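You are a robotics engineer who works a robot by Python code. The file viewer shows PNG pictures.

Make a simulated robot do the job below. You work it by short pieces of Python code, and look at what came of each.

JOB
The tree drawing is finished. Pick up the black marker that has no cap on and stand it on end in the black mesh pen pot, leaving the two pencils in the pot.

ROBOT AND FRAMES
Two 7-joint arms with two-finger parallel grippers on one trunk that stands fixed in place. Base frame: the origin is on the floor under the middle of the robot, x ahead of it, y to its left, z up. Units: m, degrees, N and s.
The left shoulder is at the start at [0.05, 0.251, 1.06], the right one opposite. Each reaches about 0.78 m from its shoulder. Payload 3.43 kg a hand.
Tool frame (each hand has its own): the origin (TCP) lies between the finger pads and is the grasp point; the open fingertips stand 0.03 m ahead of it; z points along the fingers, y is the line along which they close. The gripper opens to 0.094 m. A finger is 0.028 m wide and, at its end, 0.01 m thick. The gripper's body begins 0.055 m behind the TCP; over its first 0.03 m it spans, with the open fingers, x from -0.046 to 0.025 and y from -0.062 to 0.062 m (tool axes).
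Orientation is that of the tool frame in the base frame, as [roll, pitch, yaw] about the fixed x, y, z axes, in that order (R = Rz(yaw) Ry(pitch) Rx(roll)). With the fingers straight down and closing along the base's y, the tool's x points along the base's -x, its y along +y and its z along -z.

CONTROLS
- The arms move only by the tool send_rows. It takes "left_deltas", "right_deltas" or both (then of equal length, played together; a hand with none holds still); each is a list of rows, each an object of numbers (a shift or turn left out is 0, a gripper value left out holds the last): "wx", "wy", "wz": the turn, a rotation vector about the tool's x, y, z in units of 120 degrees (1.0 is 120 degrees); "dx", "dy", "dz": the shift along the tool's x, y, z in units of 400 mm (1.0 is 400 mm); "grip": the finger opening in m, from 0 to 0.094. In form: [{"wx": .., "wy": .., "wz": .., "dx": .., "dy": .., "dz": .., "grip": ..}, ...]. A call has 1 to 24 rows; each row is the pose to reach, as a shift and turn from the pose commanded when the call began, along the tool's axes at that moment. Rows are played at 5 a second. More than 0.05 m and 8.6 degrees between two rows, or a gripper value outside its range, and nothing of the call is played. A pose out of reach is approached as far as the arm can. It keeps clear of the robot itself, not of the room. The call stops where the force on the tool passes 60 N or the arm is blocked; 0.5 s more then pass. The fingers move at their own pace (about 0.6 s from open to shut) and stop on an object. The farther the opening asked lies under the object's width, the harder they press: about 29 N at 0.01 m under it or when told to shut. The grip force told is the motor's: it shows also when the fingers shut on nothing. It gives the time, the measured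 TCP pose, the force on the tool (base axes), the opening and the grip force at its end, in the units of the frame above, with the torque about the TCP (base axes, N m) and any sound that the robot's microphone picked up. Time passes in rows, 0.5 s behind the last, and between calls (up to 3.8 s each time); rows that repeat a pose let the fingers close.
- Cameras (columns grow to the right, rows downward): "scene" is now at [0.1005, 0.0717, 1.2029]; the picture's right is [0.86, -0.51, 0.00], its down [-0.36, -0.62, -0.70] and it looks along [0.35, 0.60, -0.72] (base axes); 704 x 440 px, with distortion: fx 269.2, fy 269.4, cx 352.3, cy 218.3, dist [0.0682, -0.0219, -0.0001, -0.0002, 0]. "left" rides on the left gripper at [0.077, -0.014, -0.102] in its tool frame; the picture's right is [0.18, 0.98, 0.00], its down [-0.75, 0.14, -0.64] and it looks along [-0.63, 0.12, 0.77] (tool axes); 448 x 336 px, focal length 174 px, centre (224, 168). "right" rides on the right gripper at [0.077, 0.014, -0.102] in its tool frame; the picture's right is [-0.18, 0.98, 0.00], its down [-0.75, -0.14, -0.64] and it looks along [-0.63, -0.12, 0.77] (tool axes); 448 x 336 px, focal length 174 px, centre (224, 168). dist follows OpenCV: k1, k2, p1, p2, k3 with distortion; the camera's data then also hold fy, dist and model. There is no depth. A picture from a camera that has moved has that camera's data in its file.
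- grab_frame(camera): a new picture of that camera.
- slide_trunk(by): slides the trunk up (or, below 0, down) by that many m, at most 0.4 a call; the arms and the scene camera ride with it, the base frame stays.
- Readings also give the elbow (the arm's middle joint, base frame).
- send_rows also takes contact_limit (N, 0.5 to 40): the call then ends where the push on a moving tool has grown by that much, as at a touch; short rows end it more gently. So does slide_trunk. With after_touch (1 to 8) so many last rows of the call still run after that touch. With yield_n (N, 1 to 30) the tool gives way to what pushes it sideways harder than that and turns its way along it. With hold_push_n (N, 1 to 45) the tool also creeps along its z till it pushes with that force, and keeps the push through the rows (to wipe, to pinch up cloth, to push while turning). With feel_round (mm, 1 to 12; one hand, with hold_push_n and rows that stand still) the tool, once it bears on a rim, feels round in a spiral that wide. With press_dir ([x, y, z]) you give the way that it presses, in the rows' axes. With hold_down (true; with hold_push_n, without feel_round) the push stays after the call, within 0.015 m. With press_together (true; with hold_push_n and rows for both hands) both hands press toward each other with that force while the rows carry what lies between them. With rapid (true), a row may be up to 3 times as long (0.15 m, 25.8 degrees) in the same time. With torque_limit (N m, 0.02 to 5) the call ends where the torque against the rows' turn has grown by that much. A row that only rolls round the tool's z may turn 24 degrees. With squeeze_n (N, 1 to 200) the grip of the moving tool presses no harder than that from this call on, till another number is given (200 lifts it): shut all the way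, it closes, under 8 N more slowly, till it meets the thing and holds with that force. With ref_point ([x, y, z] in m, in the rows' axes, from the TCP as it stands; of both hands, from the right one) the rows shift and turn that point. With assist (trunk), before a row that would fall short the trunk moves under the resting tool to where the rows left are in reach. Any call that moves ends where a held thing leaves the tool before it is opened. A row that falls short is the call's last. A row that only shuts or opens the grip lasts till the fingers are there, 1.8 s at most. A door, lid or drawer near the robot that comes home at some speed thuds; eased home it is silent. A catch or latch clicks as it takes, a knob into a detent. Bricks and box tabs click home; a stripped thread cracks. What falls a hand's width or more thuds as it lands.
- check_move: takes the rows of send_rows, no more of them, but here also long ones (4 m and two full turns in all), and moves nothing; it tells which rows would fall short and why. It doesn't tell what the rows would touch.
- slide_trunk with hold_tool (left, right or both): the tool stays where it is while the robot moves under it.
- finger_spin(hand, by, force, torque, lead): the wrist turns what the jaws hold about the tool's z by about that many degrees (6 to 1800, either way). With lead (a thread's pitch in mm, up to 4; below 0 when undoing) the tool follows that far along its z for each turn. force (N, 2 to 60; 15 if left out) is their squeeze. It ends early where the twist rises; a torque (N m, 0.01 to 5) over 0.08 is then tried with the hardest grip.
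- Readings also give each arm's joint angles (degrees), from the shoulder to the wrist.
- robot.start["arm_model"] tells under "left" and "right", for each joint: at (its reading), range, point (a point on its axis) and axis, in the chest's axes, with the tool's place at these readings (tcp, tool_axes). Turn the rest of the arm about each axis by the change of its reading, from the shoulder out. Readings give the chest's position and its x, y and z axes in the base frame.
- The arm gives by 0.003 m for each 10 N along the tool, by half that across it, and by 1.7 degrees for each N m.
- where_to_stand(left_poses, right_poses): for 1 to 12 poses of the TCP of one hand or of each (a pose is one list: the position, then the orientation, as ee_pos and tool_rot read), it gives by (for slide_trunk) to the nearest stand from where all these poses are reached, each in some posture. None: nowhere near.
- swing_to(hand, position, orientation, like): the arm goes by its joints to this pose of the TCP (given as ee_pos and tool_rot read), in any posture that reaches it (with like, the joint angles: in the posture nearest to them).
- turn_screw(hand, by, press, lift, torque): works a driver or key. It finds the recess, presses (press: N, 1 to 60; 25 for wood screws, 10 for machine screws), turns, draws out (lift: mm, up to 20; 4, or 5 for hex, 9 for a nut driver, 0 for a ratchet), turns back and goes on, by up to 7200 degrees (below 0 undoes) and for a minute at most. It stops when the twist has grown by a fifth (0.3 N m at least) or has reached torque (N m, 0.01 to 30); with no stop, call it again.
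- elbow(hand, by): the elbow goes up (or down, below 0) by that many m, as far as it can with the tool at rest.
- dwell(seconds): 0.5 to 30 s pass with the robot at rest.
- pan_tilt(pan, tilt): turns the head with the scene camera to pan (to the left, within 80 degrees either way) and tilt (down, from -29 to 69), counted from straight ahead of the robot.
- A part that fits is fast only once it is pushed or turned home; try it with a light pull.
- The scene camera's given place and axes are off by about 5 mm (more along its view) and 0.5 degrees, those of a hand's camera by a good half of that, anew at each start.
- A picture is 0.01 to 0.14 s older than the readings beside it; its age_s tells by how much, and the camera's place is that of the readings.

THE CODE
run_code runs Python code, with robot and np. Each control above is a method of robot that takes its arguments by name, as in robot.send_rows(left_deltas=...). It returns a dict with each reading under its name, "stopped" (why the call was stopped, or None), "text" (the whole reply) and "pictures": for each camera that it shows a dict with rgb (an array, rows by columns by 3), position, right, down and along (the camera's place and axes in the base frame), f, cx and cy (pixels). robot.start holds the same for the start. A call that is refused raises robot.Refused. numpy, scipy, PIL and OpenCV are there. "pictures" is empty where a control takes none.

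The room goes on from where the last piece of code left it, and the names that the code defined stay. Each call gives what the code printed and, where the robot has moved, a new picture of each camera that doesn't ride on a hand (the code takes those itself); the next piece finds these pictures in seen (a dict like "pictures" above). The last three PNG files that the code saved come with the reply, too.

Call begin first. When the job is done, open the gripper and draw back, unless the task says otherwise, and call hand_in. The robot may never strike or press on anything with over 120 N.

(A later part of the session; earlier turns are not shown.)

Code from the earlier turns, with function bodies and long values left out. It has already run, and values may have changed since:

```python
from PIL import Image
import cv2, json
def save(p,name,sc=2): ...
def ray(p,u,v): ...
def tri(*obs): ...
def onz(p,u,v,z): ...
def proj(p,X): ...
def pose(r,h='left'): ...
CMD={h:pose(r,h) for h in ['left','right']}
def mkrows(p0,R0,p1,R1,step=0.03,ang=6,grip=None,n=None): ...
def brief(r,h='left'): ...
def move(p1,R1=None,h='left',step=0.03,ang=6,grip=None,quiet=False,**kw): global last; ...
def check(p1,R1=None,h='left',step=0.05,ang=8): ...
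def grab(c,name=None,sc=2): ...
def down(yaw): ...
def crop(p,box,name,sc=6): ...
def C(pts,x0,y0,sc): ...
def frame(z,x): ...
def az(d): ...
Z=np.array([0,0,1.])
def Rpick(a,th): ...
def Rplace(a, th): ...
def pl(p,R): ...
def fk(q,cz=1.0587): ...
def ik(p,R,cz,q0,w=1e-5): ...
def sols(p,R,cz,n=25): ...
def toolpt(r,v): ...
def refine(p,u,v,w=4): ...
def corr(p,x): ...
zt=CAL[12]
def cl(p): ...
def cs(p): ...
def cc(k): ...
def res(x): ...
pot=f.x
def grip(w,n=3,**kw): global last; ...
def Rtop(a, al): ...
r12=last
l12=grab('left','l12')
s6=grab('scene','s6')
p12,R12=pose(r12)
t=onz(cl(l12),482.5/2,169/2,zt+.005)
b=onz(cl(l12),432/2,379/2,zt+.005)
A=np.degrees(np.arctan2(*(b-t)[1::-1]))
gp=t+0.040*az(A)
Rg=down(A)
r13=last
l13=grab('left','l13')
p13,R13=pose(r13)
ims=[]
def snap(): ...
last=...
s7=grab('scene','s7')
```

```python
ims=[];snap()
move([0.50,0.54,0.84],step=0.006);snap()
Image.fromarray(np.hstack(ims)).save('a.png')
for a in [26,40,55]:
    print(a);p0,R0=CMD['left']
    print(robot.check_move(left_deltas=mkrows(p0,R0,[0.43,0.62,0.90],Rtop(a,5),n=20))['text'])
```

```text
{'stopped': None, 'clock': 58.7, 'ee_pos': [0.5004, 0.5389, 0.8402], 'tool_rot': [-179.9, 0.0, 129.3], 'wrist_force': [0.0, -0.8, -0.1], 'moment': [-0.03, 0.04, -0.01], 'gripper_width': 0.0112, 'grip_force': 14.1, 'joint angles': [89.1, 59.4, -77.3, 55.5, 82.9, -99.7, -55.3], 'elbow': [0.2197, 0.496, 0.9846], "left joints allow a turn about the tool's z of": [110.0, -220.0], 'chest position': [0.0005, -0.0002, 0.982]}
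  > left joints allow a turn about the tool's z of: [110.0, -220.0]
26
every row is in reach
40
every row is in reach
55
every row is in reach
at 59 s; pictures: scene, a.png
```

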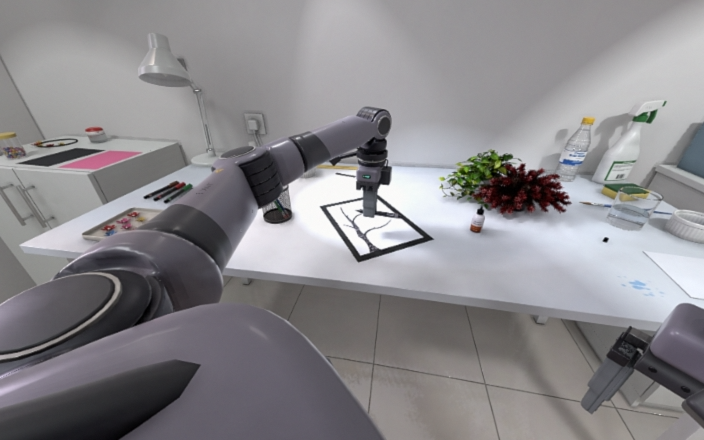

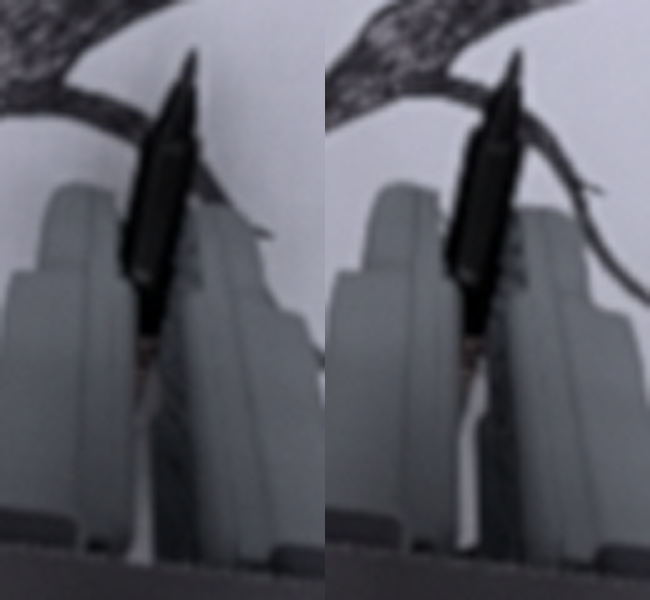

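```python
last=robot.slide_trunk(by=0.06);brief(last)
CMD['left']=(pose(last)[0],CMD['left'][1]); CMD['right']=pose(last,'right')
ims=[];snap()
if last['left_gripper_width']>0.009:
    move([0.44,0.62,0.92],Rtop(40,5),ang=3,step=0.01);snap()
Image.fromarray(np.hstack(ims)).save('a.png')
r14=last;l14=grab('left','l14');s8=grab('scene','s8')
```

```text
{'stopped': None, 'clock': 60.0, 'ee_pos': [0.4988, 0.5397, 0.8995], 'tool_rot': [-179.8, 0.0, 129.3], 'wrist_force': [-0.9, 0.1, -0.2], 'moment': [-0.01, 0.01, 0.02], 'gripper_width': 0.0112, 'grip_force': 13.6, 'joint angles': [90.6, 59.5, -79.7, 55.4, 84.2, -99.3, -55.3], 'elbow': [0.2195, 0.4954, 1.047], 'chest position': [-0.0002, 0.0007, 1.0398]}
{'stopped': None, 'clock': 69.0, 'ee_pos': [0.4402, 0.6188, 0.9207], 'tool_rot': [-179.3, -85.0, 39.3], 'wrist_force': [-0.5, -0.7, 0.0], 'moment': [-0.03, 0.03, 0.0], 'gripper_width': 0.0112, 'grip_force': 13.4, 'joint angles': [76.5, 97.3, -98.5, 111.3, -15.2, -55.6, -68.0], 'elbow': [0.0314, 0.55, 1.0441], "left joints allow a turn about the tool's z of": [100.0, -250.0], 'chest position': [-0.0003, 0.0007, 1.0399]}
  > left joints allow a turn about the tool's z of: [100.0, -250.0]
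at 69 s; pictures: scene, a.png, left.png, scene.png
```

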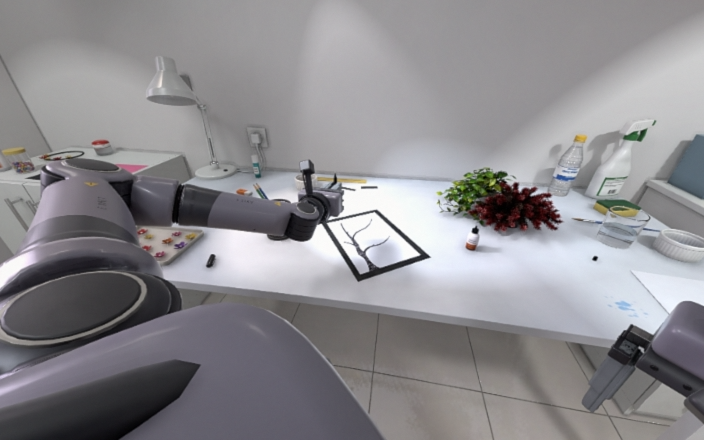

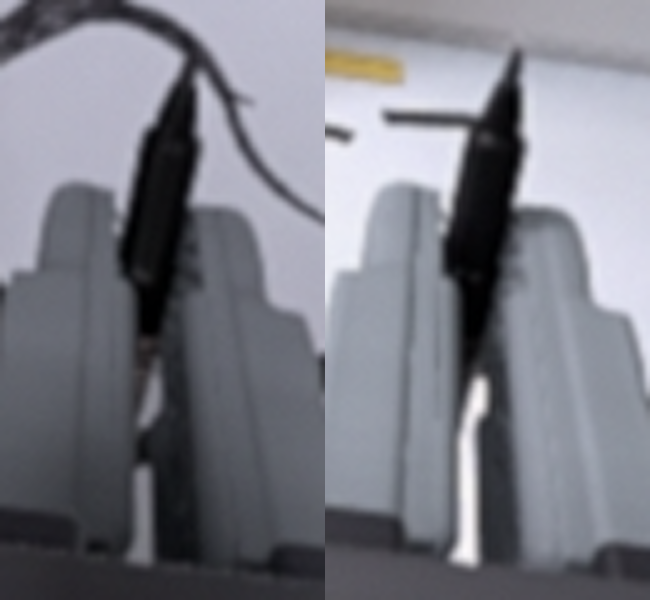

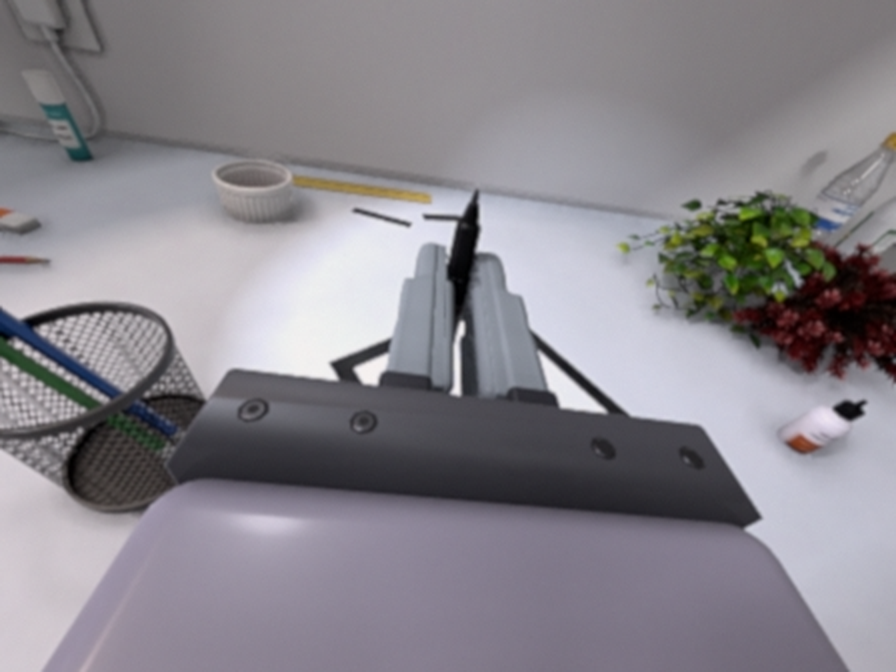

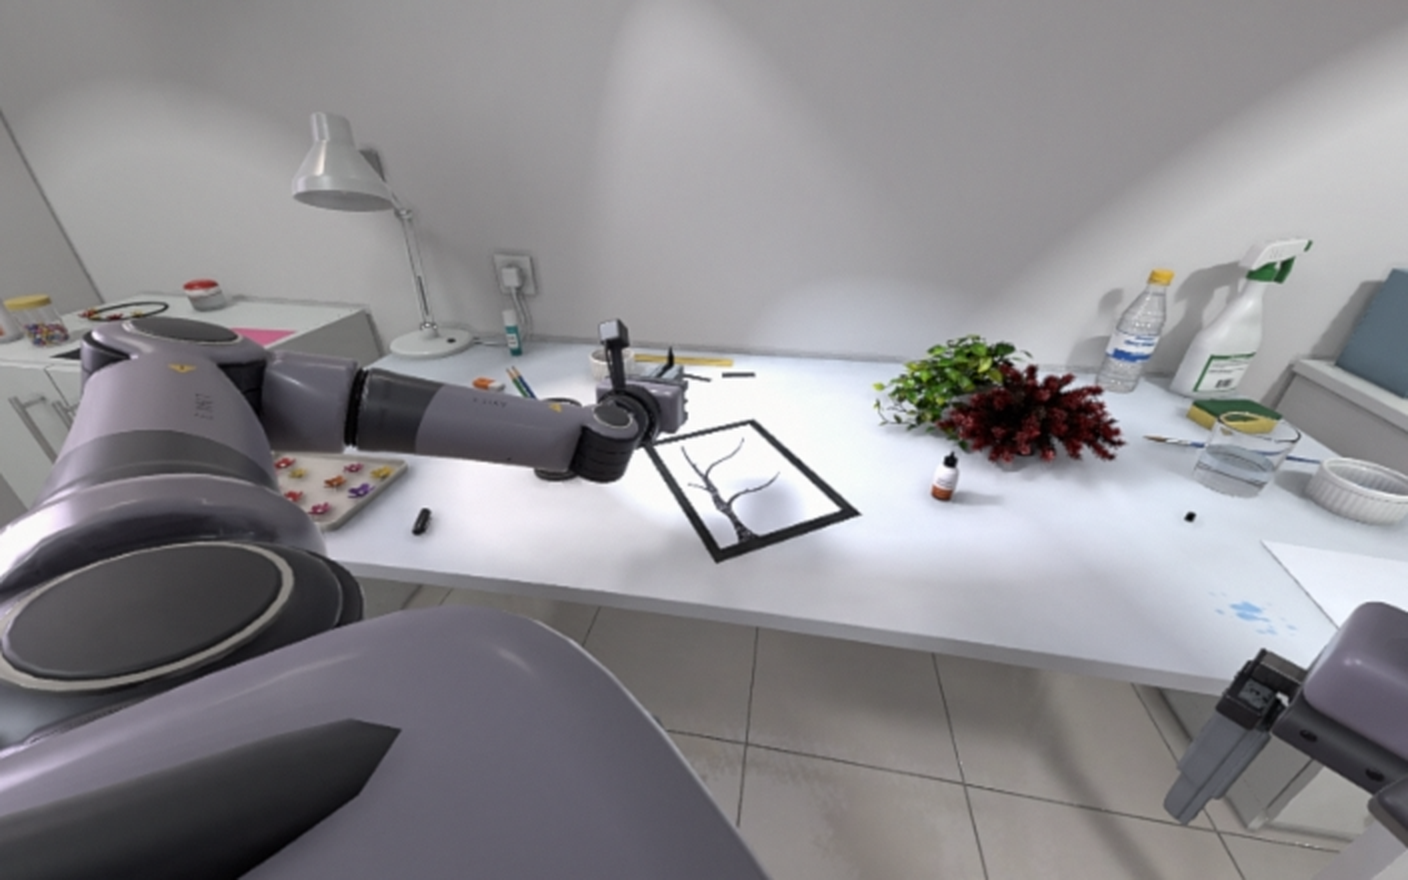

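```python
def overlay(p,name,box,sc=5,extra=[]):
    im=cv2.resize(p['rgb'][box[1]:box[3],box[0]:box[2]],None,fx=sc,fy=sc,interpolation=cv2.INTER_CUBIC)
    def dot(X,c):
        u=(proj(p,X)-box[:2])*sc; cv2.circle(im,(int(u[0]),int(u[1])),2,c,-1)
    for a in range(0,360,10):
        dot(np.array([pot[0],pot[1],pot[2]])+pot[3]*az(a),(255,0,0)); dot(np.array([pot[0],pot[1],zt+.005])+pot[4]*az(a),(255,255,0))
    for s_ in np.linspace(0,1.5,16):
        dot(np.array([0.3575,0.7374,0.7594])*(1-s_)+s_*np.array([0.3274,0.7998,0.8469]),(0,255,255))
        dot(np.array([0.3495,0.7338,0.7582])*(1-s_)+s_*np.array([0.3177,0.7956,0.8469]),(0,255,0))
    for X in extra: dot(X,(255,0,255))
    Image.fromarray(im).save(name)
overlay(cl(l14),'a.png',[0,130,130,270],7)
```

```text
at 69 s; pictures: a.png
```

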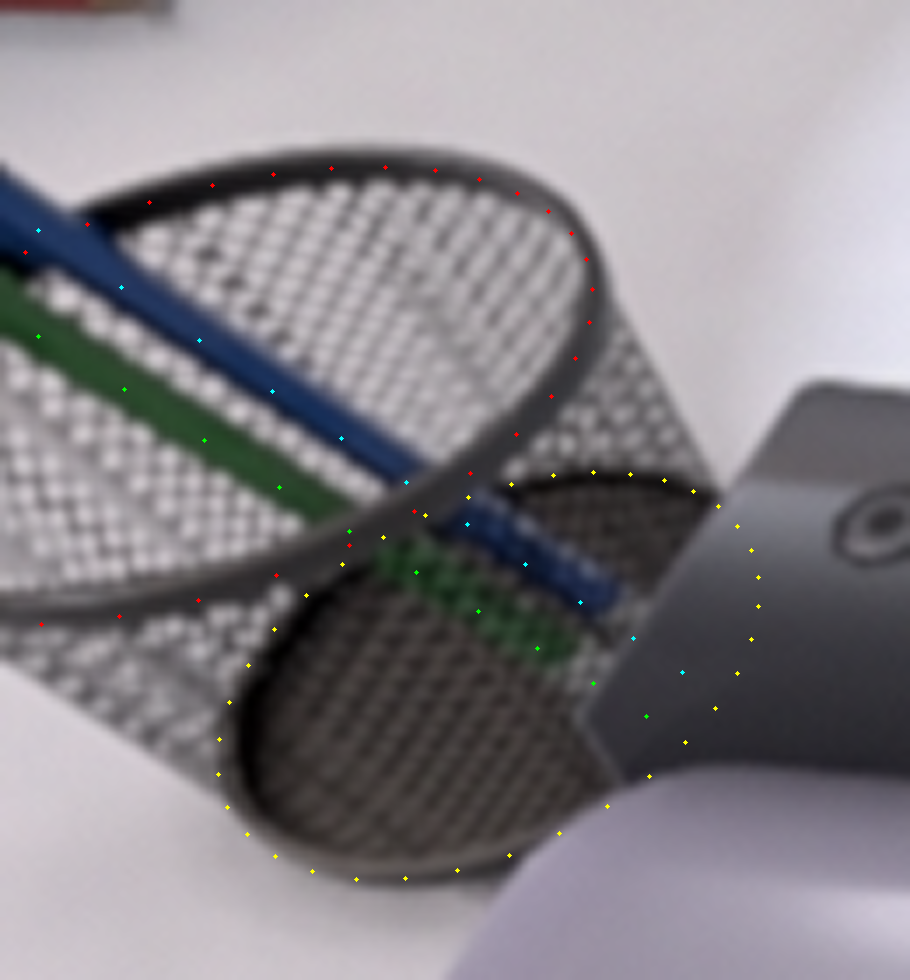

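```python
Rp=Rtop(26,-4.5)
BUTT=np.array([-0.0845,0,0.025])
bt=np.array([pot[0],pot[1],0])-0.021*az(26)
pp=bt-Rp.apply(BUTT); pp[2]=0; print(pp)
move([0.42,0.64,0.965],Rtop(33,0),ang=3,step=0.012,quiet=True)
check(pp+0.965*Z,Rp); check(pp+0.863*Z,Rp)
move(pp+0.965*Z,Rp,ang=3,step=0.012,quiet=True)
move(pp+0.950*Z,Rp,step=0.005)
r15=last;l15=grab('left','l15');s9=grab('scene','s9')
print(toolpt(r15,BUTT),bt)
overlay(cs(s9),'a.png',[220,130,340,250],7,[toolpt(r15,BUTT)])
```

```text
[0.2909 0.741  0.    ]
every row is in reach
every row is in reach
{'stopped': None, 'clock': 75.0, 'ee_pos': [0.2916, 0.7413, 0.9509], 'tool_rot': [-2.3, -85.7, -151.8], 'wrist_force': [0.7, 0.1, -0.5], 'moment': [0.02, 0.01, 0.0], 'gripper_width': 0.0112, 'grip_force': 14.1, 'joint angles': [94.2, 125.7, -110.0, 94.9, -104.9, -21.0, 10.3], 'elbow': [-0.1069, 0.5016, 1.0172], "left joints allow a turn about the tool's z of": [220.0, -160.0], 'chest position': [-0.001, 0.0002, 1.0369]}
  > left joints allow a turn about the tool's z of: [220.0, -160.0]
[0.3196 0.7552 0.8685] [0.3193 0.7548 0.    ]
at 75 s; pictures: scene, left.png, scene.png, a.png
```

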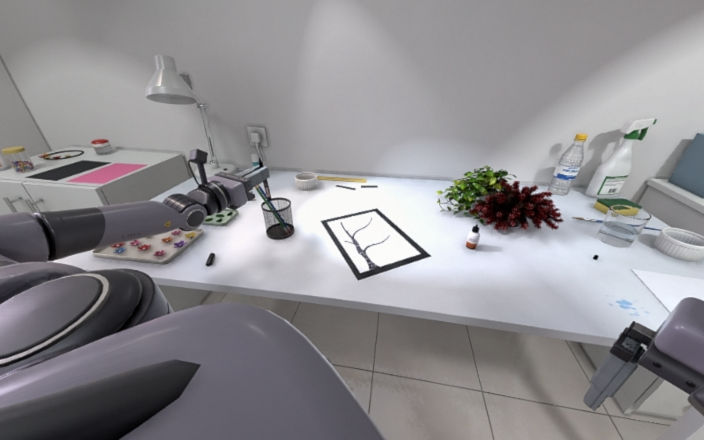

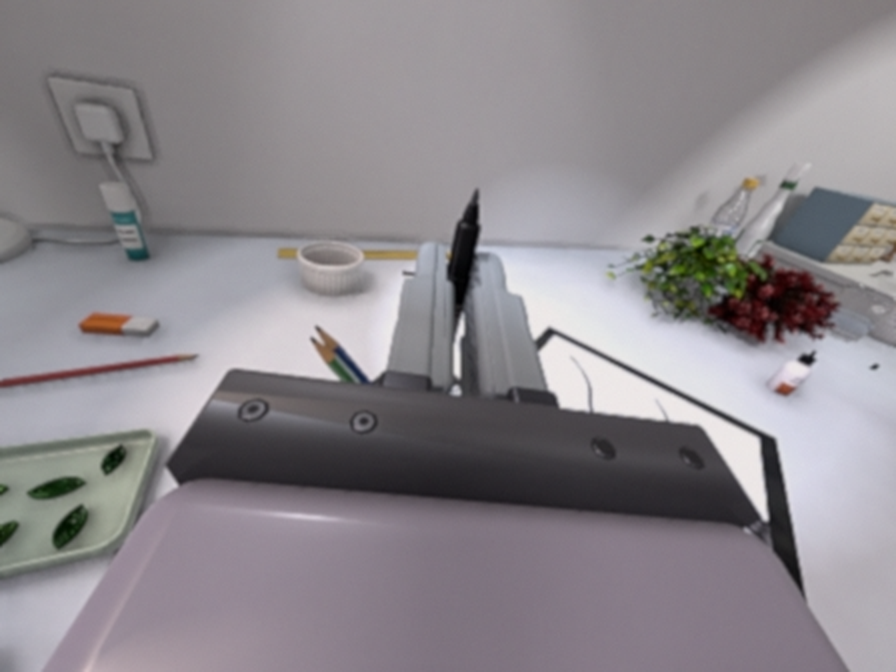

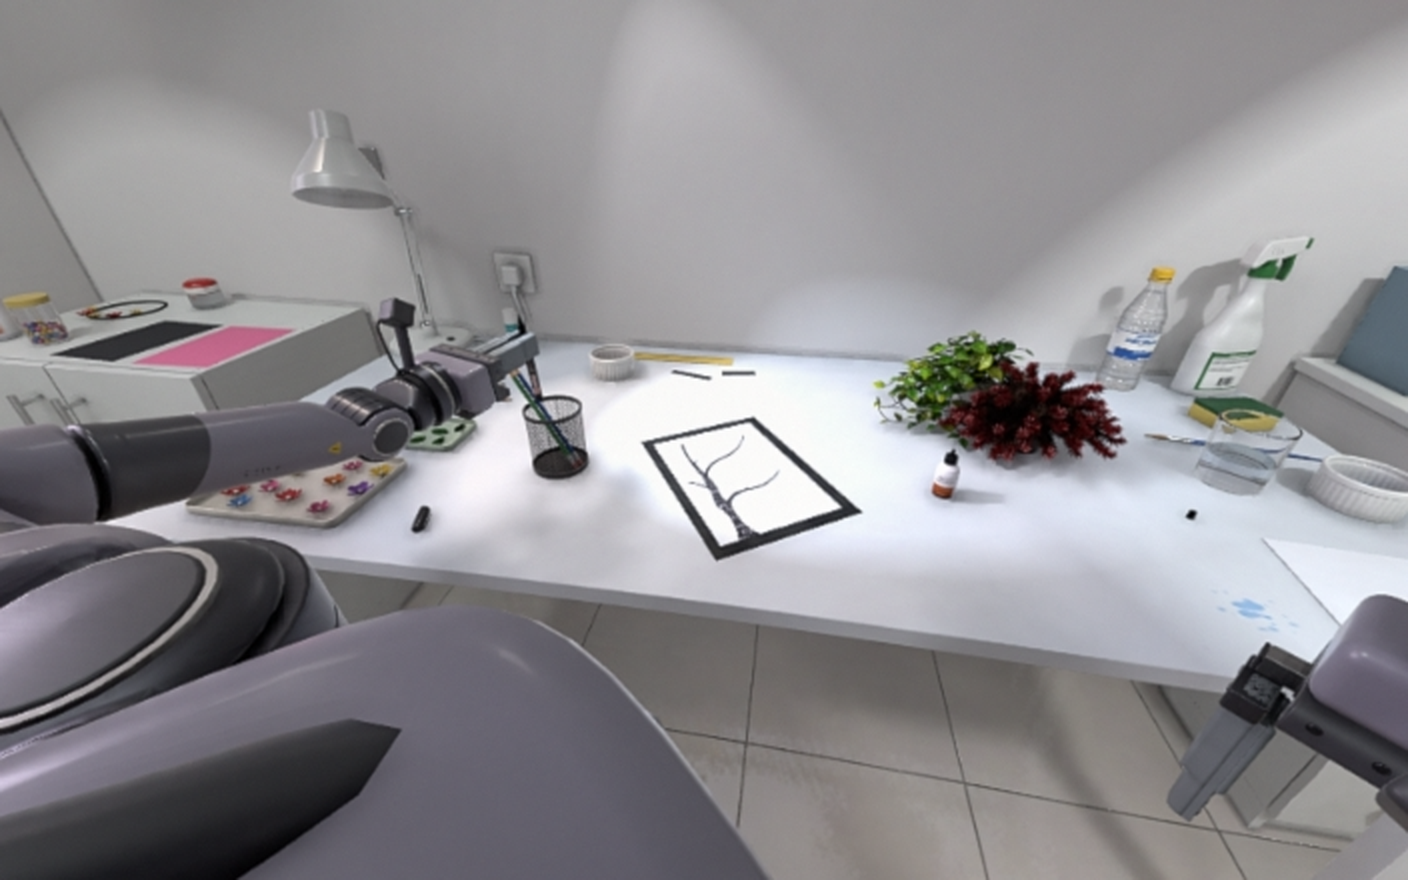

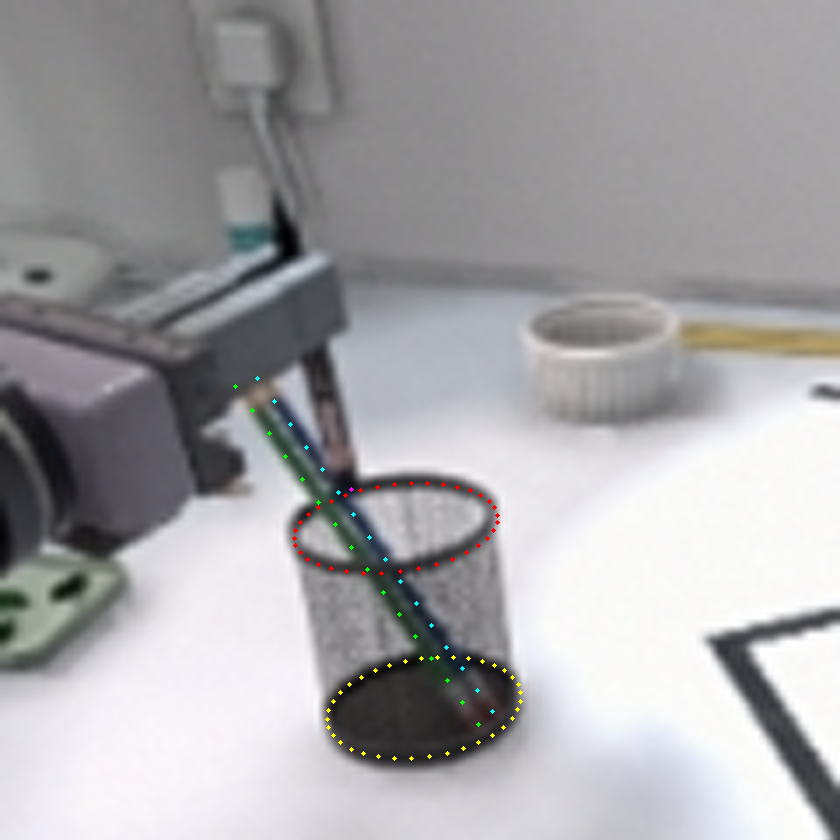

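```python
move(pp+0.895*Z,Rp,step=0.004,contact_limit=2.5)
r16=last;l16=grab('left','l16');s10=grab('scene','s10')
print(toolpt(r16,BUTT),bt)
overlay(cs(s10),'a.png',[220,140,340,260],7,[toolpt(r16,BUTT)])
```

```text
{'stopped': None, 'clock': 78.2, 'ee_pos': [0.2915, 0.7406, 0.8957], 'tool_rot': [-2.5, -85.7, -151.5], 'wrist_force': [-0.7, 0.4, 0.2], 'moment': [-0.02, -0.05, -0.01], 'gripper_width': 0.0112, 'grip_force': 14.2, 'joint angles': [98.0, 122.7, -122.2, 90.3, -103.2, -29.9, 7.3], 'elbow': [-0.0918, 0.5136, 1.0054], "left joints allow a turn about the tool's z of": [220.0, -160.0], 'chest position': [-0.0009, 0.0002, 1.0369]}
  > left joints allow a turn about the tool's z of: [220.0, -160.0]
[0.3195 0.7545 0.8133] [0.3193 0.7548 0.    ]
at 78 s; pictures: scene, left.png, scene.png, a.png
```

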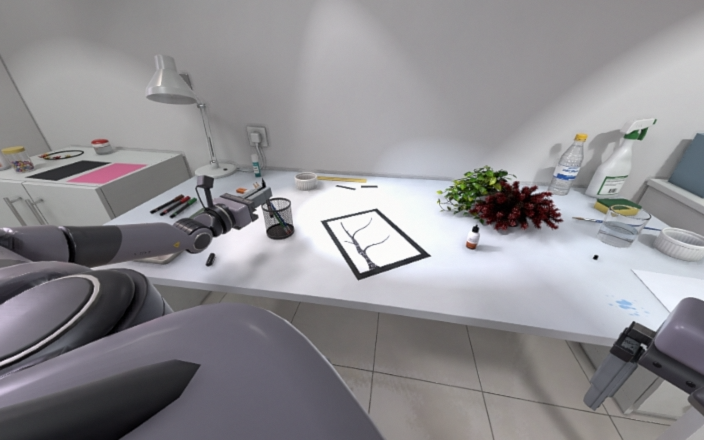

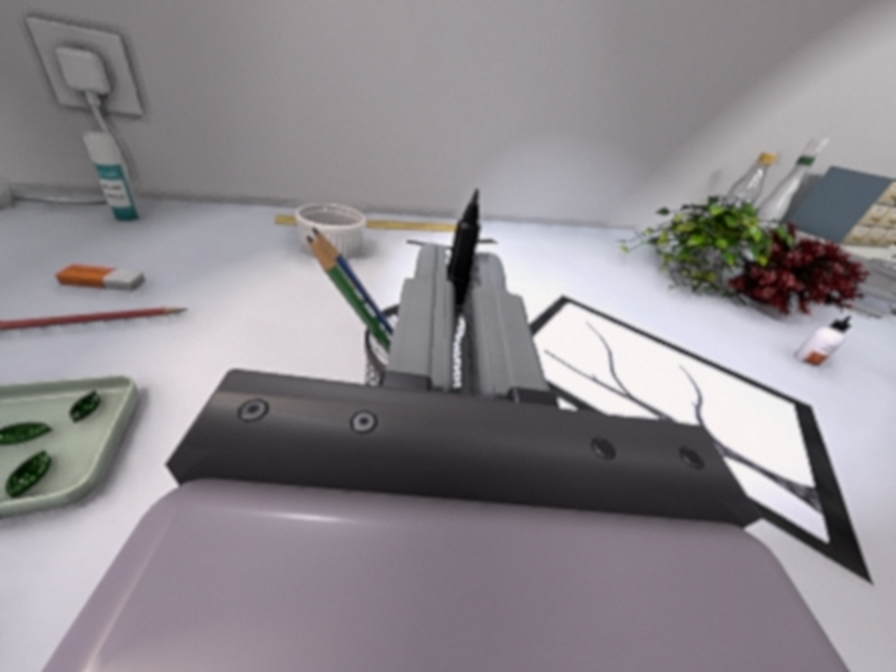

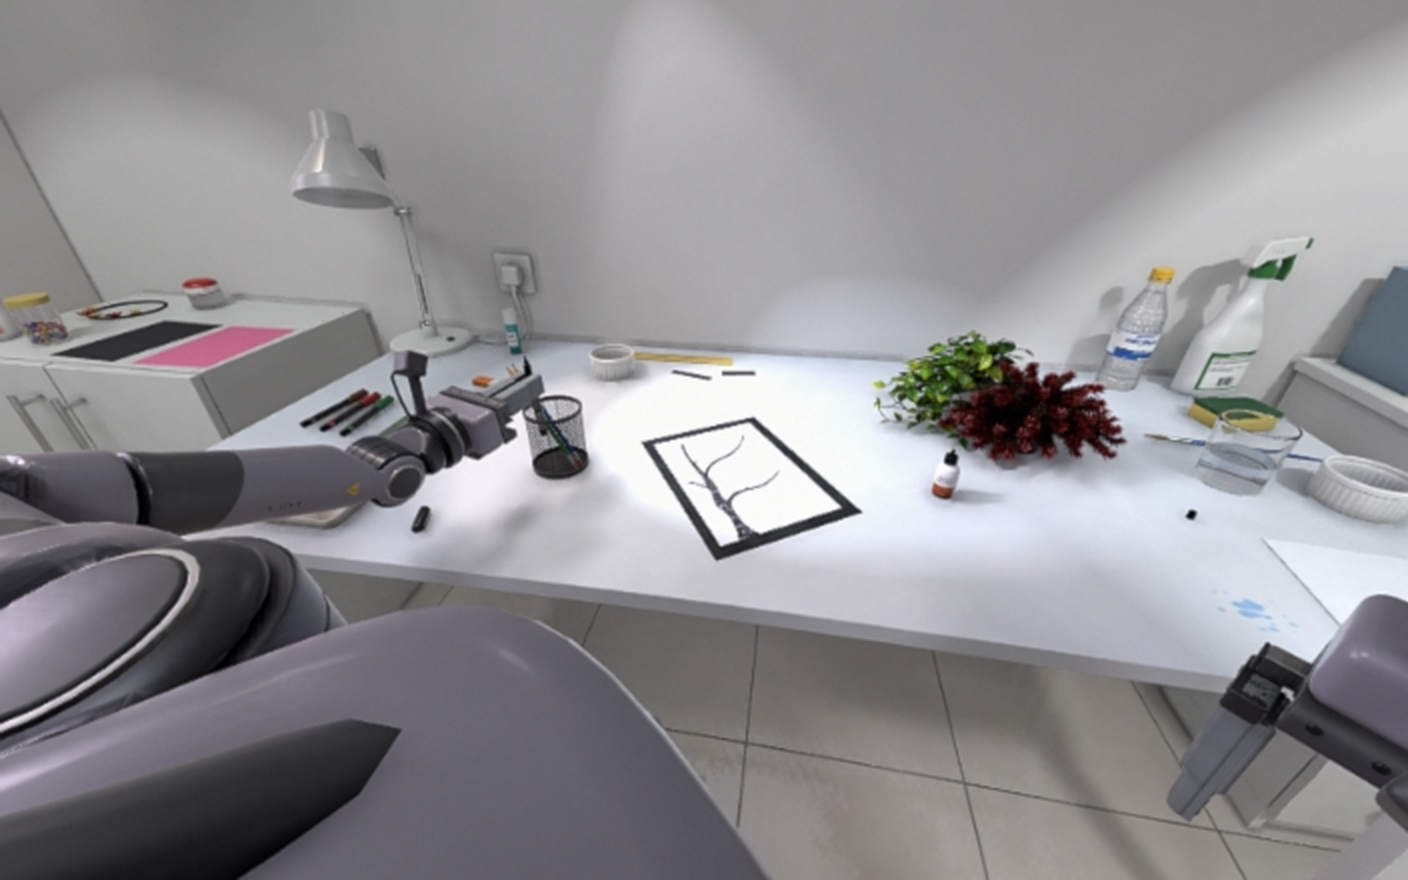

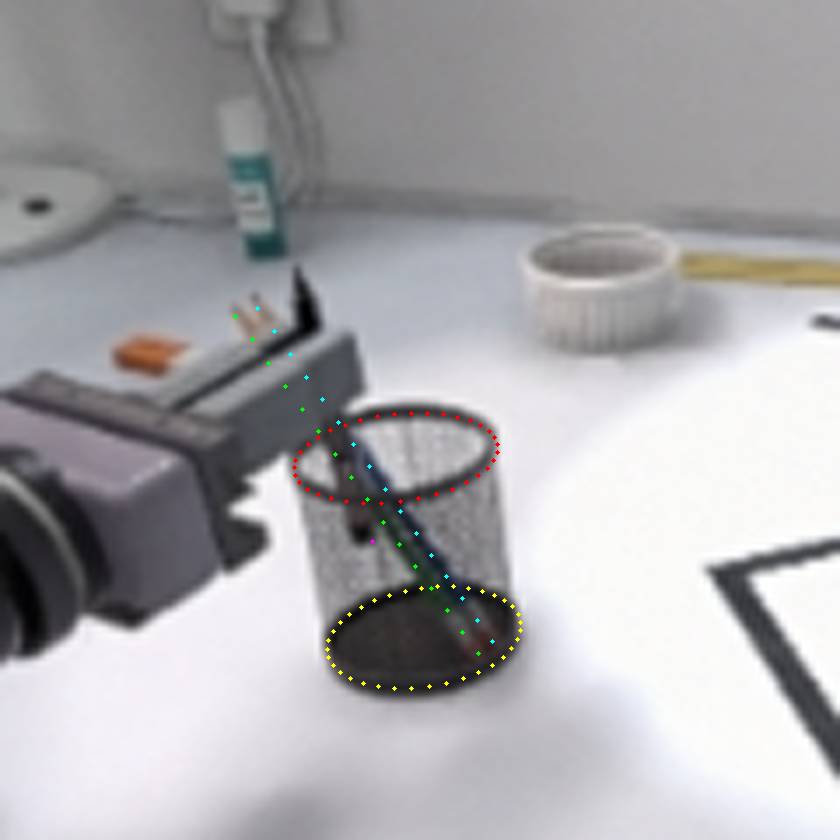

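```python
pp2=pp+0.0015*az(26)
move(pp2+0.863*Z,Rp,step=0.002,contact_limit=2.5)
r17=last;l17=grab('left','l17');s11=grab('scene','s11')
print(toolpt(r17,BUTT),bt)
overlay(cs(s11),'a.png',[220,150,340,270],7,[toolpt(r17,BUTT)])
overlay(cl(l17),'b.png',[130,70,320,220],5)
grab('left');
```

```text
{'stopped': None, 'clock': 81.9, 'ee_pos': [0.2939, 0.7407, 0.8622], 'tool_rot': [-2.3, -85.7, -151.8], 'wrist_force': [-0.5, 0.2, 0.3], 'moment': [0.02, 0.01, 0.0], 'gripper_width': 0.0112, 'grip_force': 14.1, 'joint angles': [102.1, 120.2, -130.4, 86.4, -102.7, -34.6, 6.5], 'elbow': [-0.0781, 0.5154, 0.9923], "left joints allow a turn about the tool's z of": [210.0, -160.0], 'chest position': [0.0002, 0.0003, 1.0358]}
  > left joints allow a turn about the tool's z of: [210.0, -160.0]
[0.3219 0.7546 0.7798] [0.3193 0.7548 0.    ]
at 82 s; pictures: scene, a.png, b.png, left.png
```

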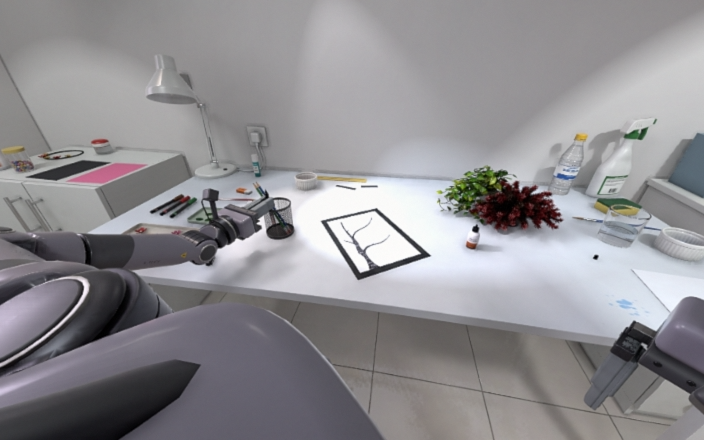

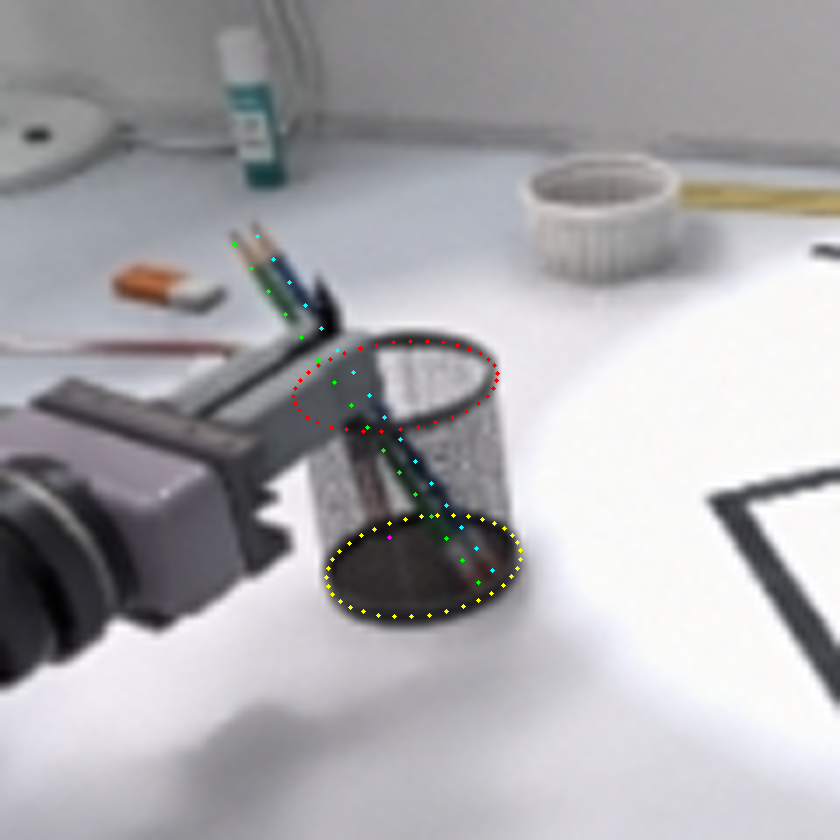

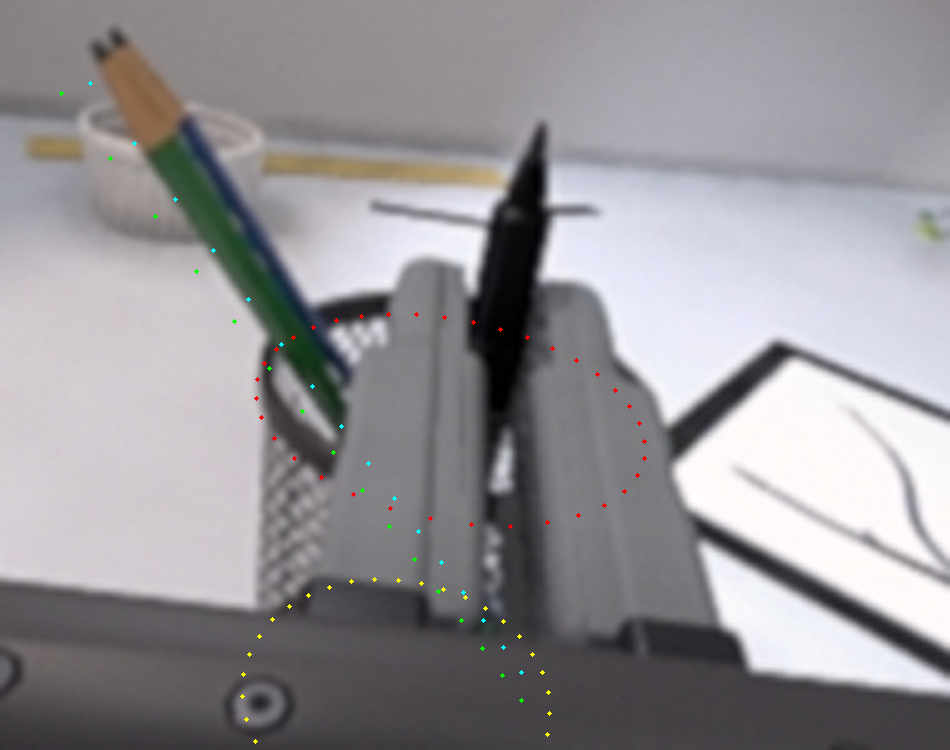

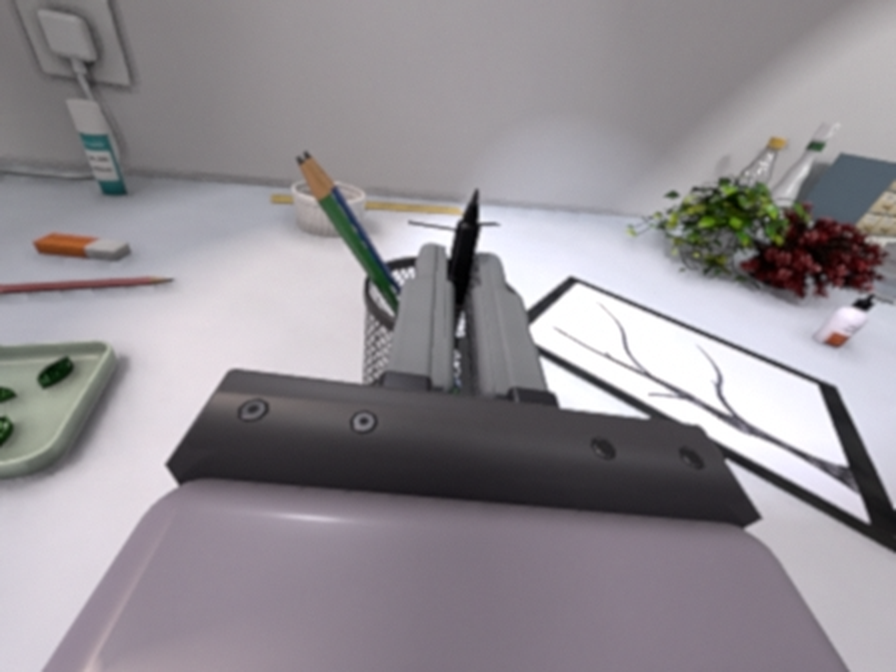

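```python
move(CMD['left'][0]+0.001*Z,Rp,quiet=True)
grip(0.0155,n=6)
r18=last;l18=grab('left','l18');s12=grab('scene','s12')
crop(s12,(220,150,340,270),'a.png',7)
crop(l18,(130,70,320,220),'b.png',5)
```

```text
{'stopped': None, 'clock': 84.3, 'ee_pos': [0.2949, 0.7415, 0.864], 'tool_rot': [-2.4, -85.7, -151.6], 'wrist_force': [0.0, 0.2, -0.3], 'mean force': [0.15, 0.1, -0.04], 'moment': [0.02, 0.04, 0.02], 'gripper_width': 0.0162, 'grip_force': 0.1, 'joint angles': [101.9, 120.2, -129.9, 86.5, -102.6, -34.4, 6.6], 'elbow': [-0.0789, 0.518, 0.9944], "left joints allow a turn about the tool's z of": [210.0, -160.0], 'chest position': [0.0002, 0.0003, 1.0358]}
  > left joints allow a turn about the tool's z of: [210.0, -160.0]
at 84 s; pictures: scene, scene.png, a.png, b.png
```

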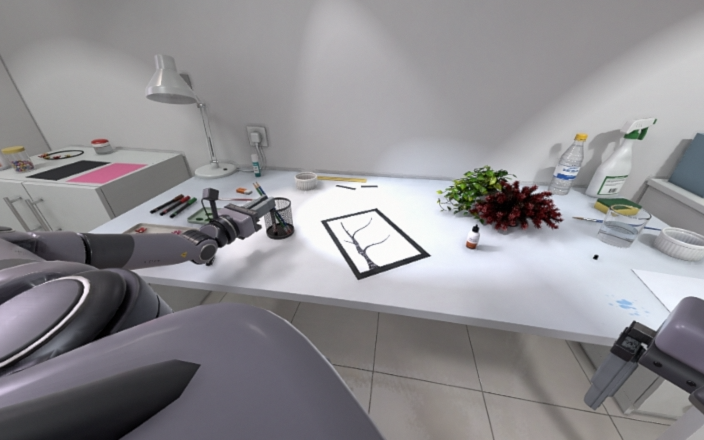

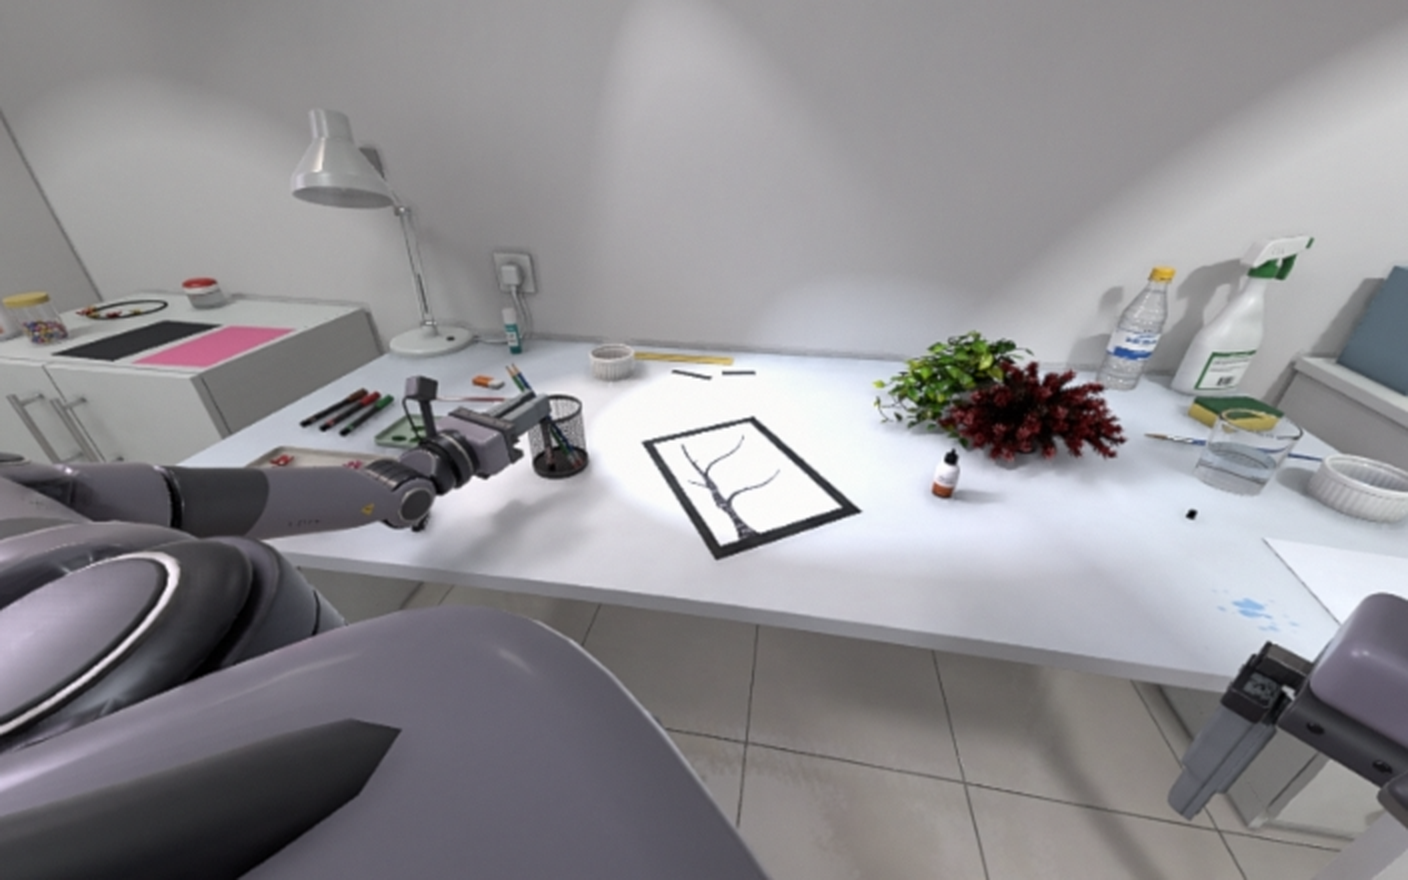

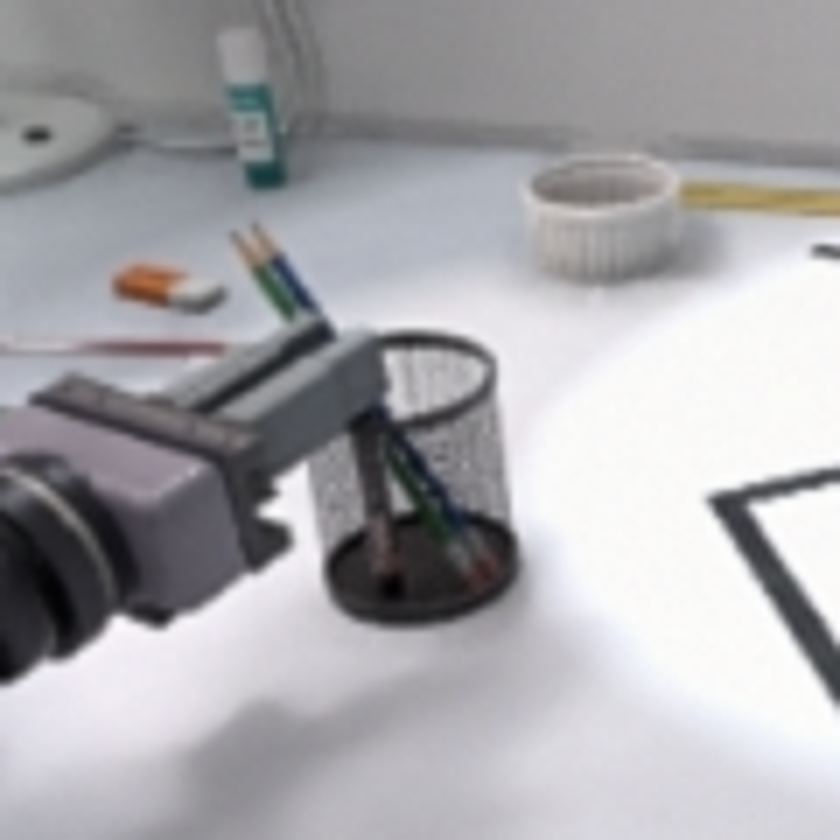

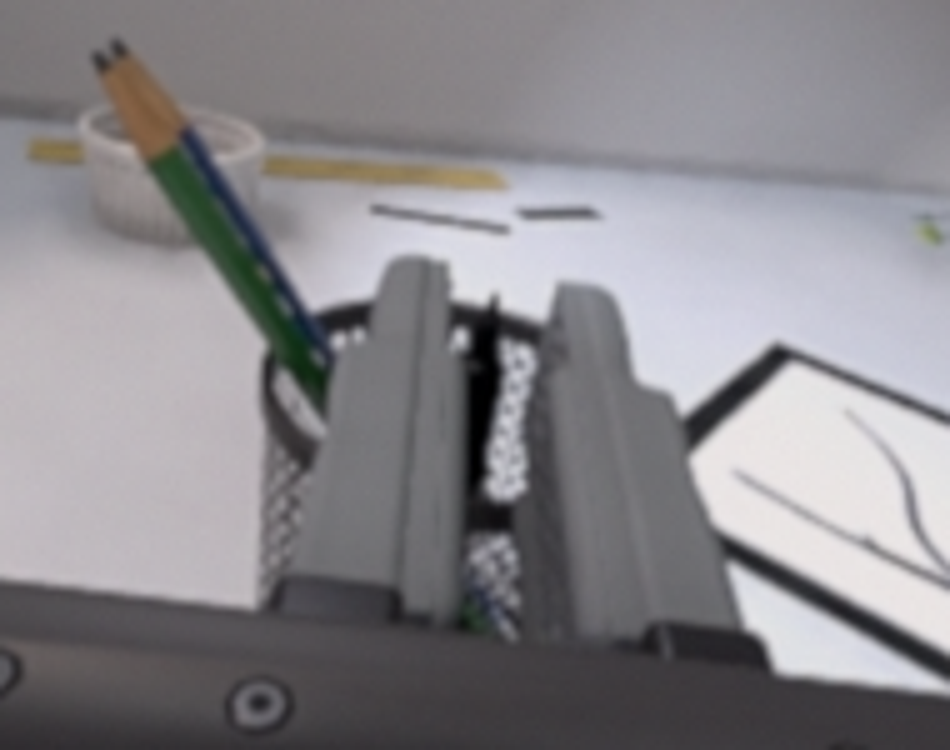

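```python
last=robot.send_rows(left_deltas=[{'grip':w} for w in (0.020,0.020,0.024,0.024,0.028,0.028)]);brief(last)
move(CMD['left'][0]+0.05*Z-0.002*az(26),Rp,step=0.004,quiet=True)
move(CMD['left'][0]+0.03*Z-0.07*az(26),Rp,step=0.012,quiet=True)
grip(0.094,n=3)
l19=grab('left','l19');s13=grab('scene','s13')
crop(s13,(220,150,340,270),'a.png',7)
grab('left');
```

```text
{'stopped': None, 'clock': 86.1, 'ee_pos': [0.2948, 0.7414, 0.8634], 'tool_rot': [-2.5, -85.5, -151.6], 'wrist_force': [-0.1, 1.1, -0.3], 'mean force': [0.09, 0.01, 0.24], 'moment': [-0.02, 0.05, 0.02], 'gripper_width': 0.0279, 'grip_force': 0.1, 'joint angles': [101.9, 120.2, -130.1, 86.5, -102.6, -34.5, 6.5], 'elbow': [-0.0789, 0.518, 0.9944], "left joints allow a turn about the tool's z of": [210.0, -160.0], 'chest position': [0.0002, 0.0003, 1.0358]}
  > left joints allow a turn about the tool's z of: [210.0, -160.0]
{'stopped': None, 'clock': 92.2, 'ee_pos': [0.2294, 0.7089, 0.9448], 'tool_rot': [-2.3, -85.6, -151.7], 'wrist_force': [1.2, 0.3, 0.4], 'mean force': [0.19, -0.01, 0.12], 'moment': [0.0, 0.04, -0.01], 'gripper_width': 0.0936, 'grip_force': 0.1, 'joint angles': [89.0, 137.4, -111.4, 104.3, -109.4, -26.7, 13.3], 'elbow': [-0.1565, 0.4656, 1.0343], "left joints allow a turn about the tool's z of": [220.0, -160.0], 'chest position': [0.0007, -0.0003, 1.0424]}
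  > left joints allow a turn about the tool's z of: [220.0, -160.0]
at 92 s; pictures: scene, scene.png, a.png, left.png
```

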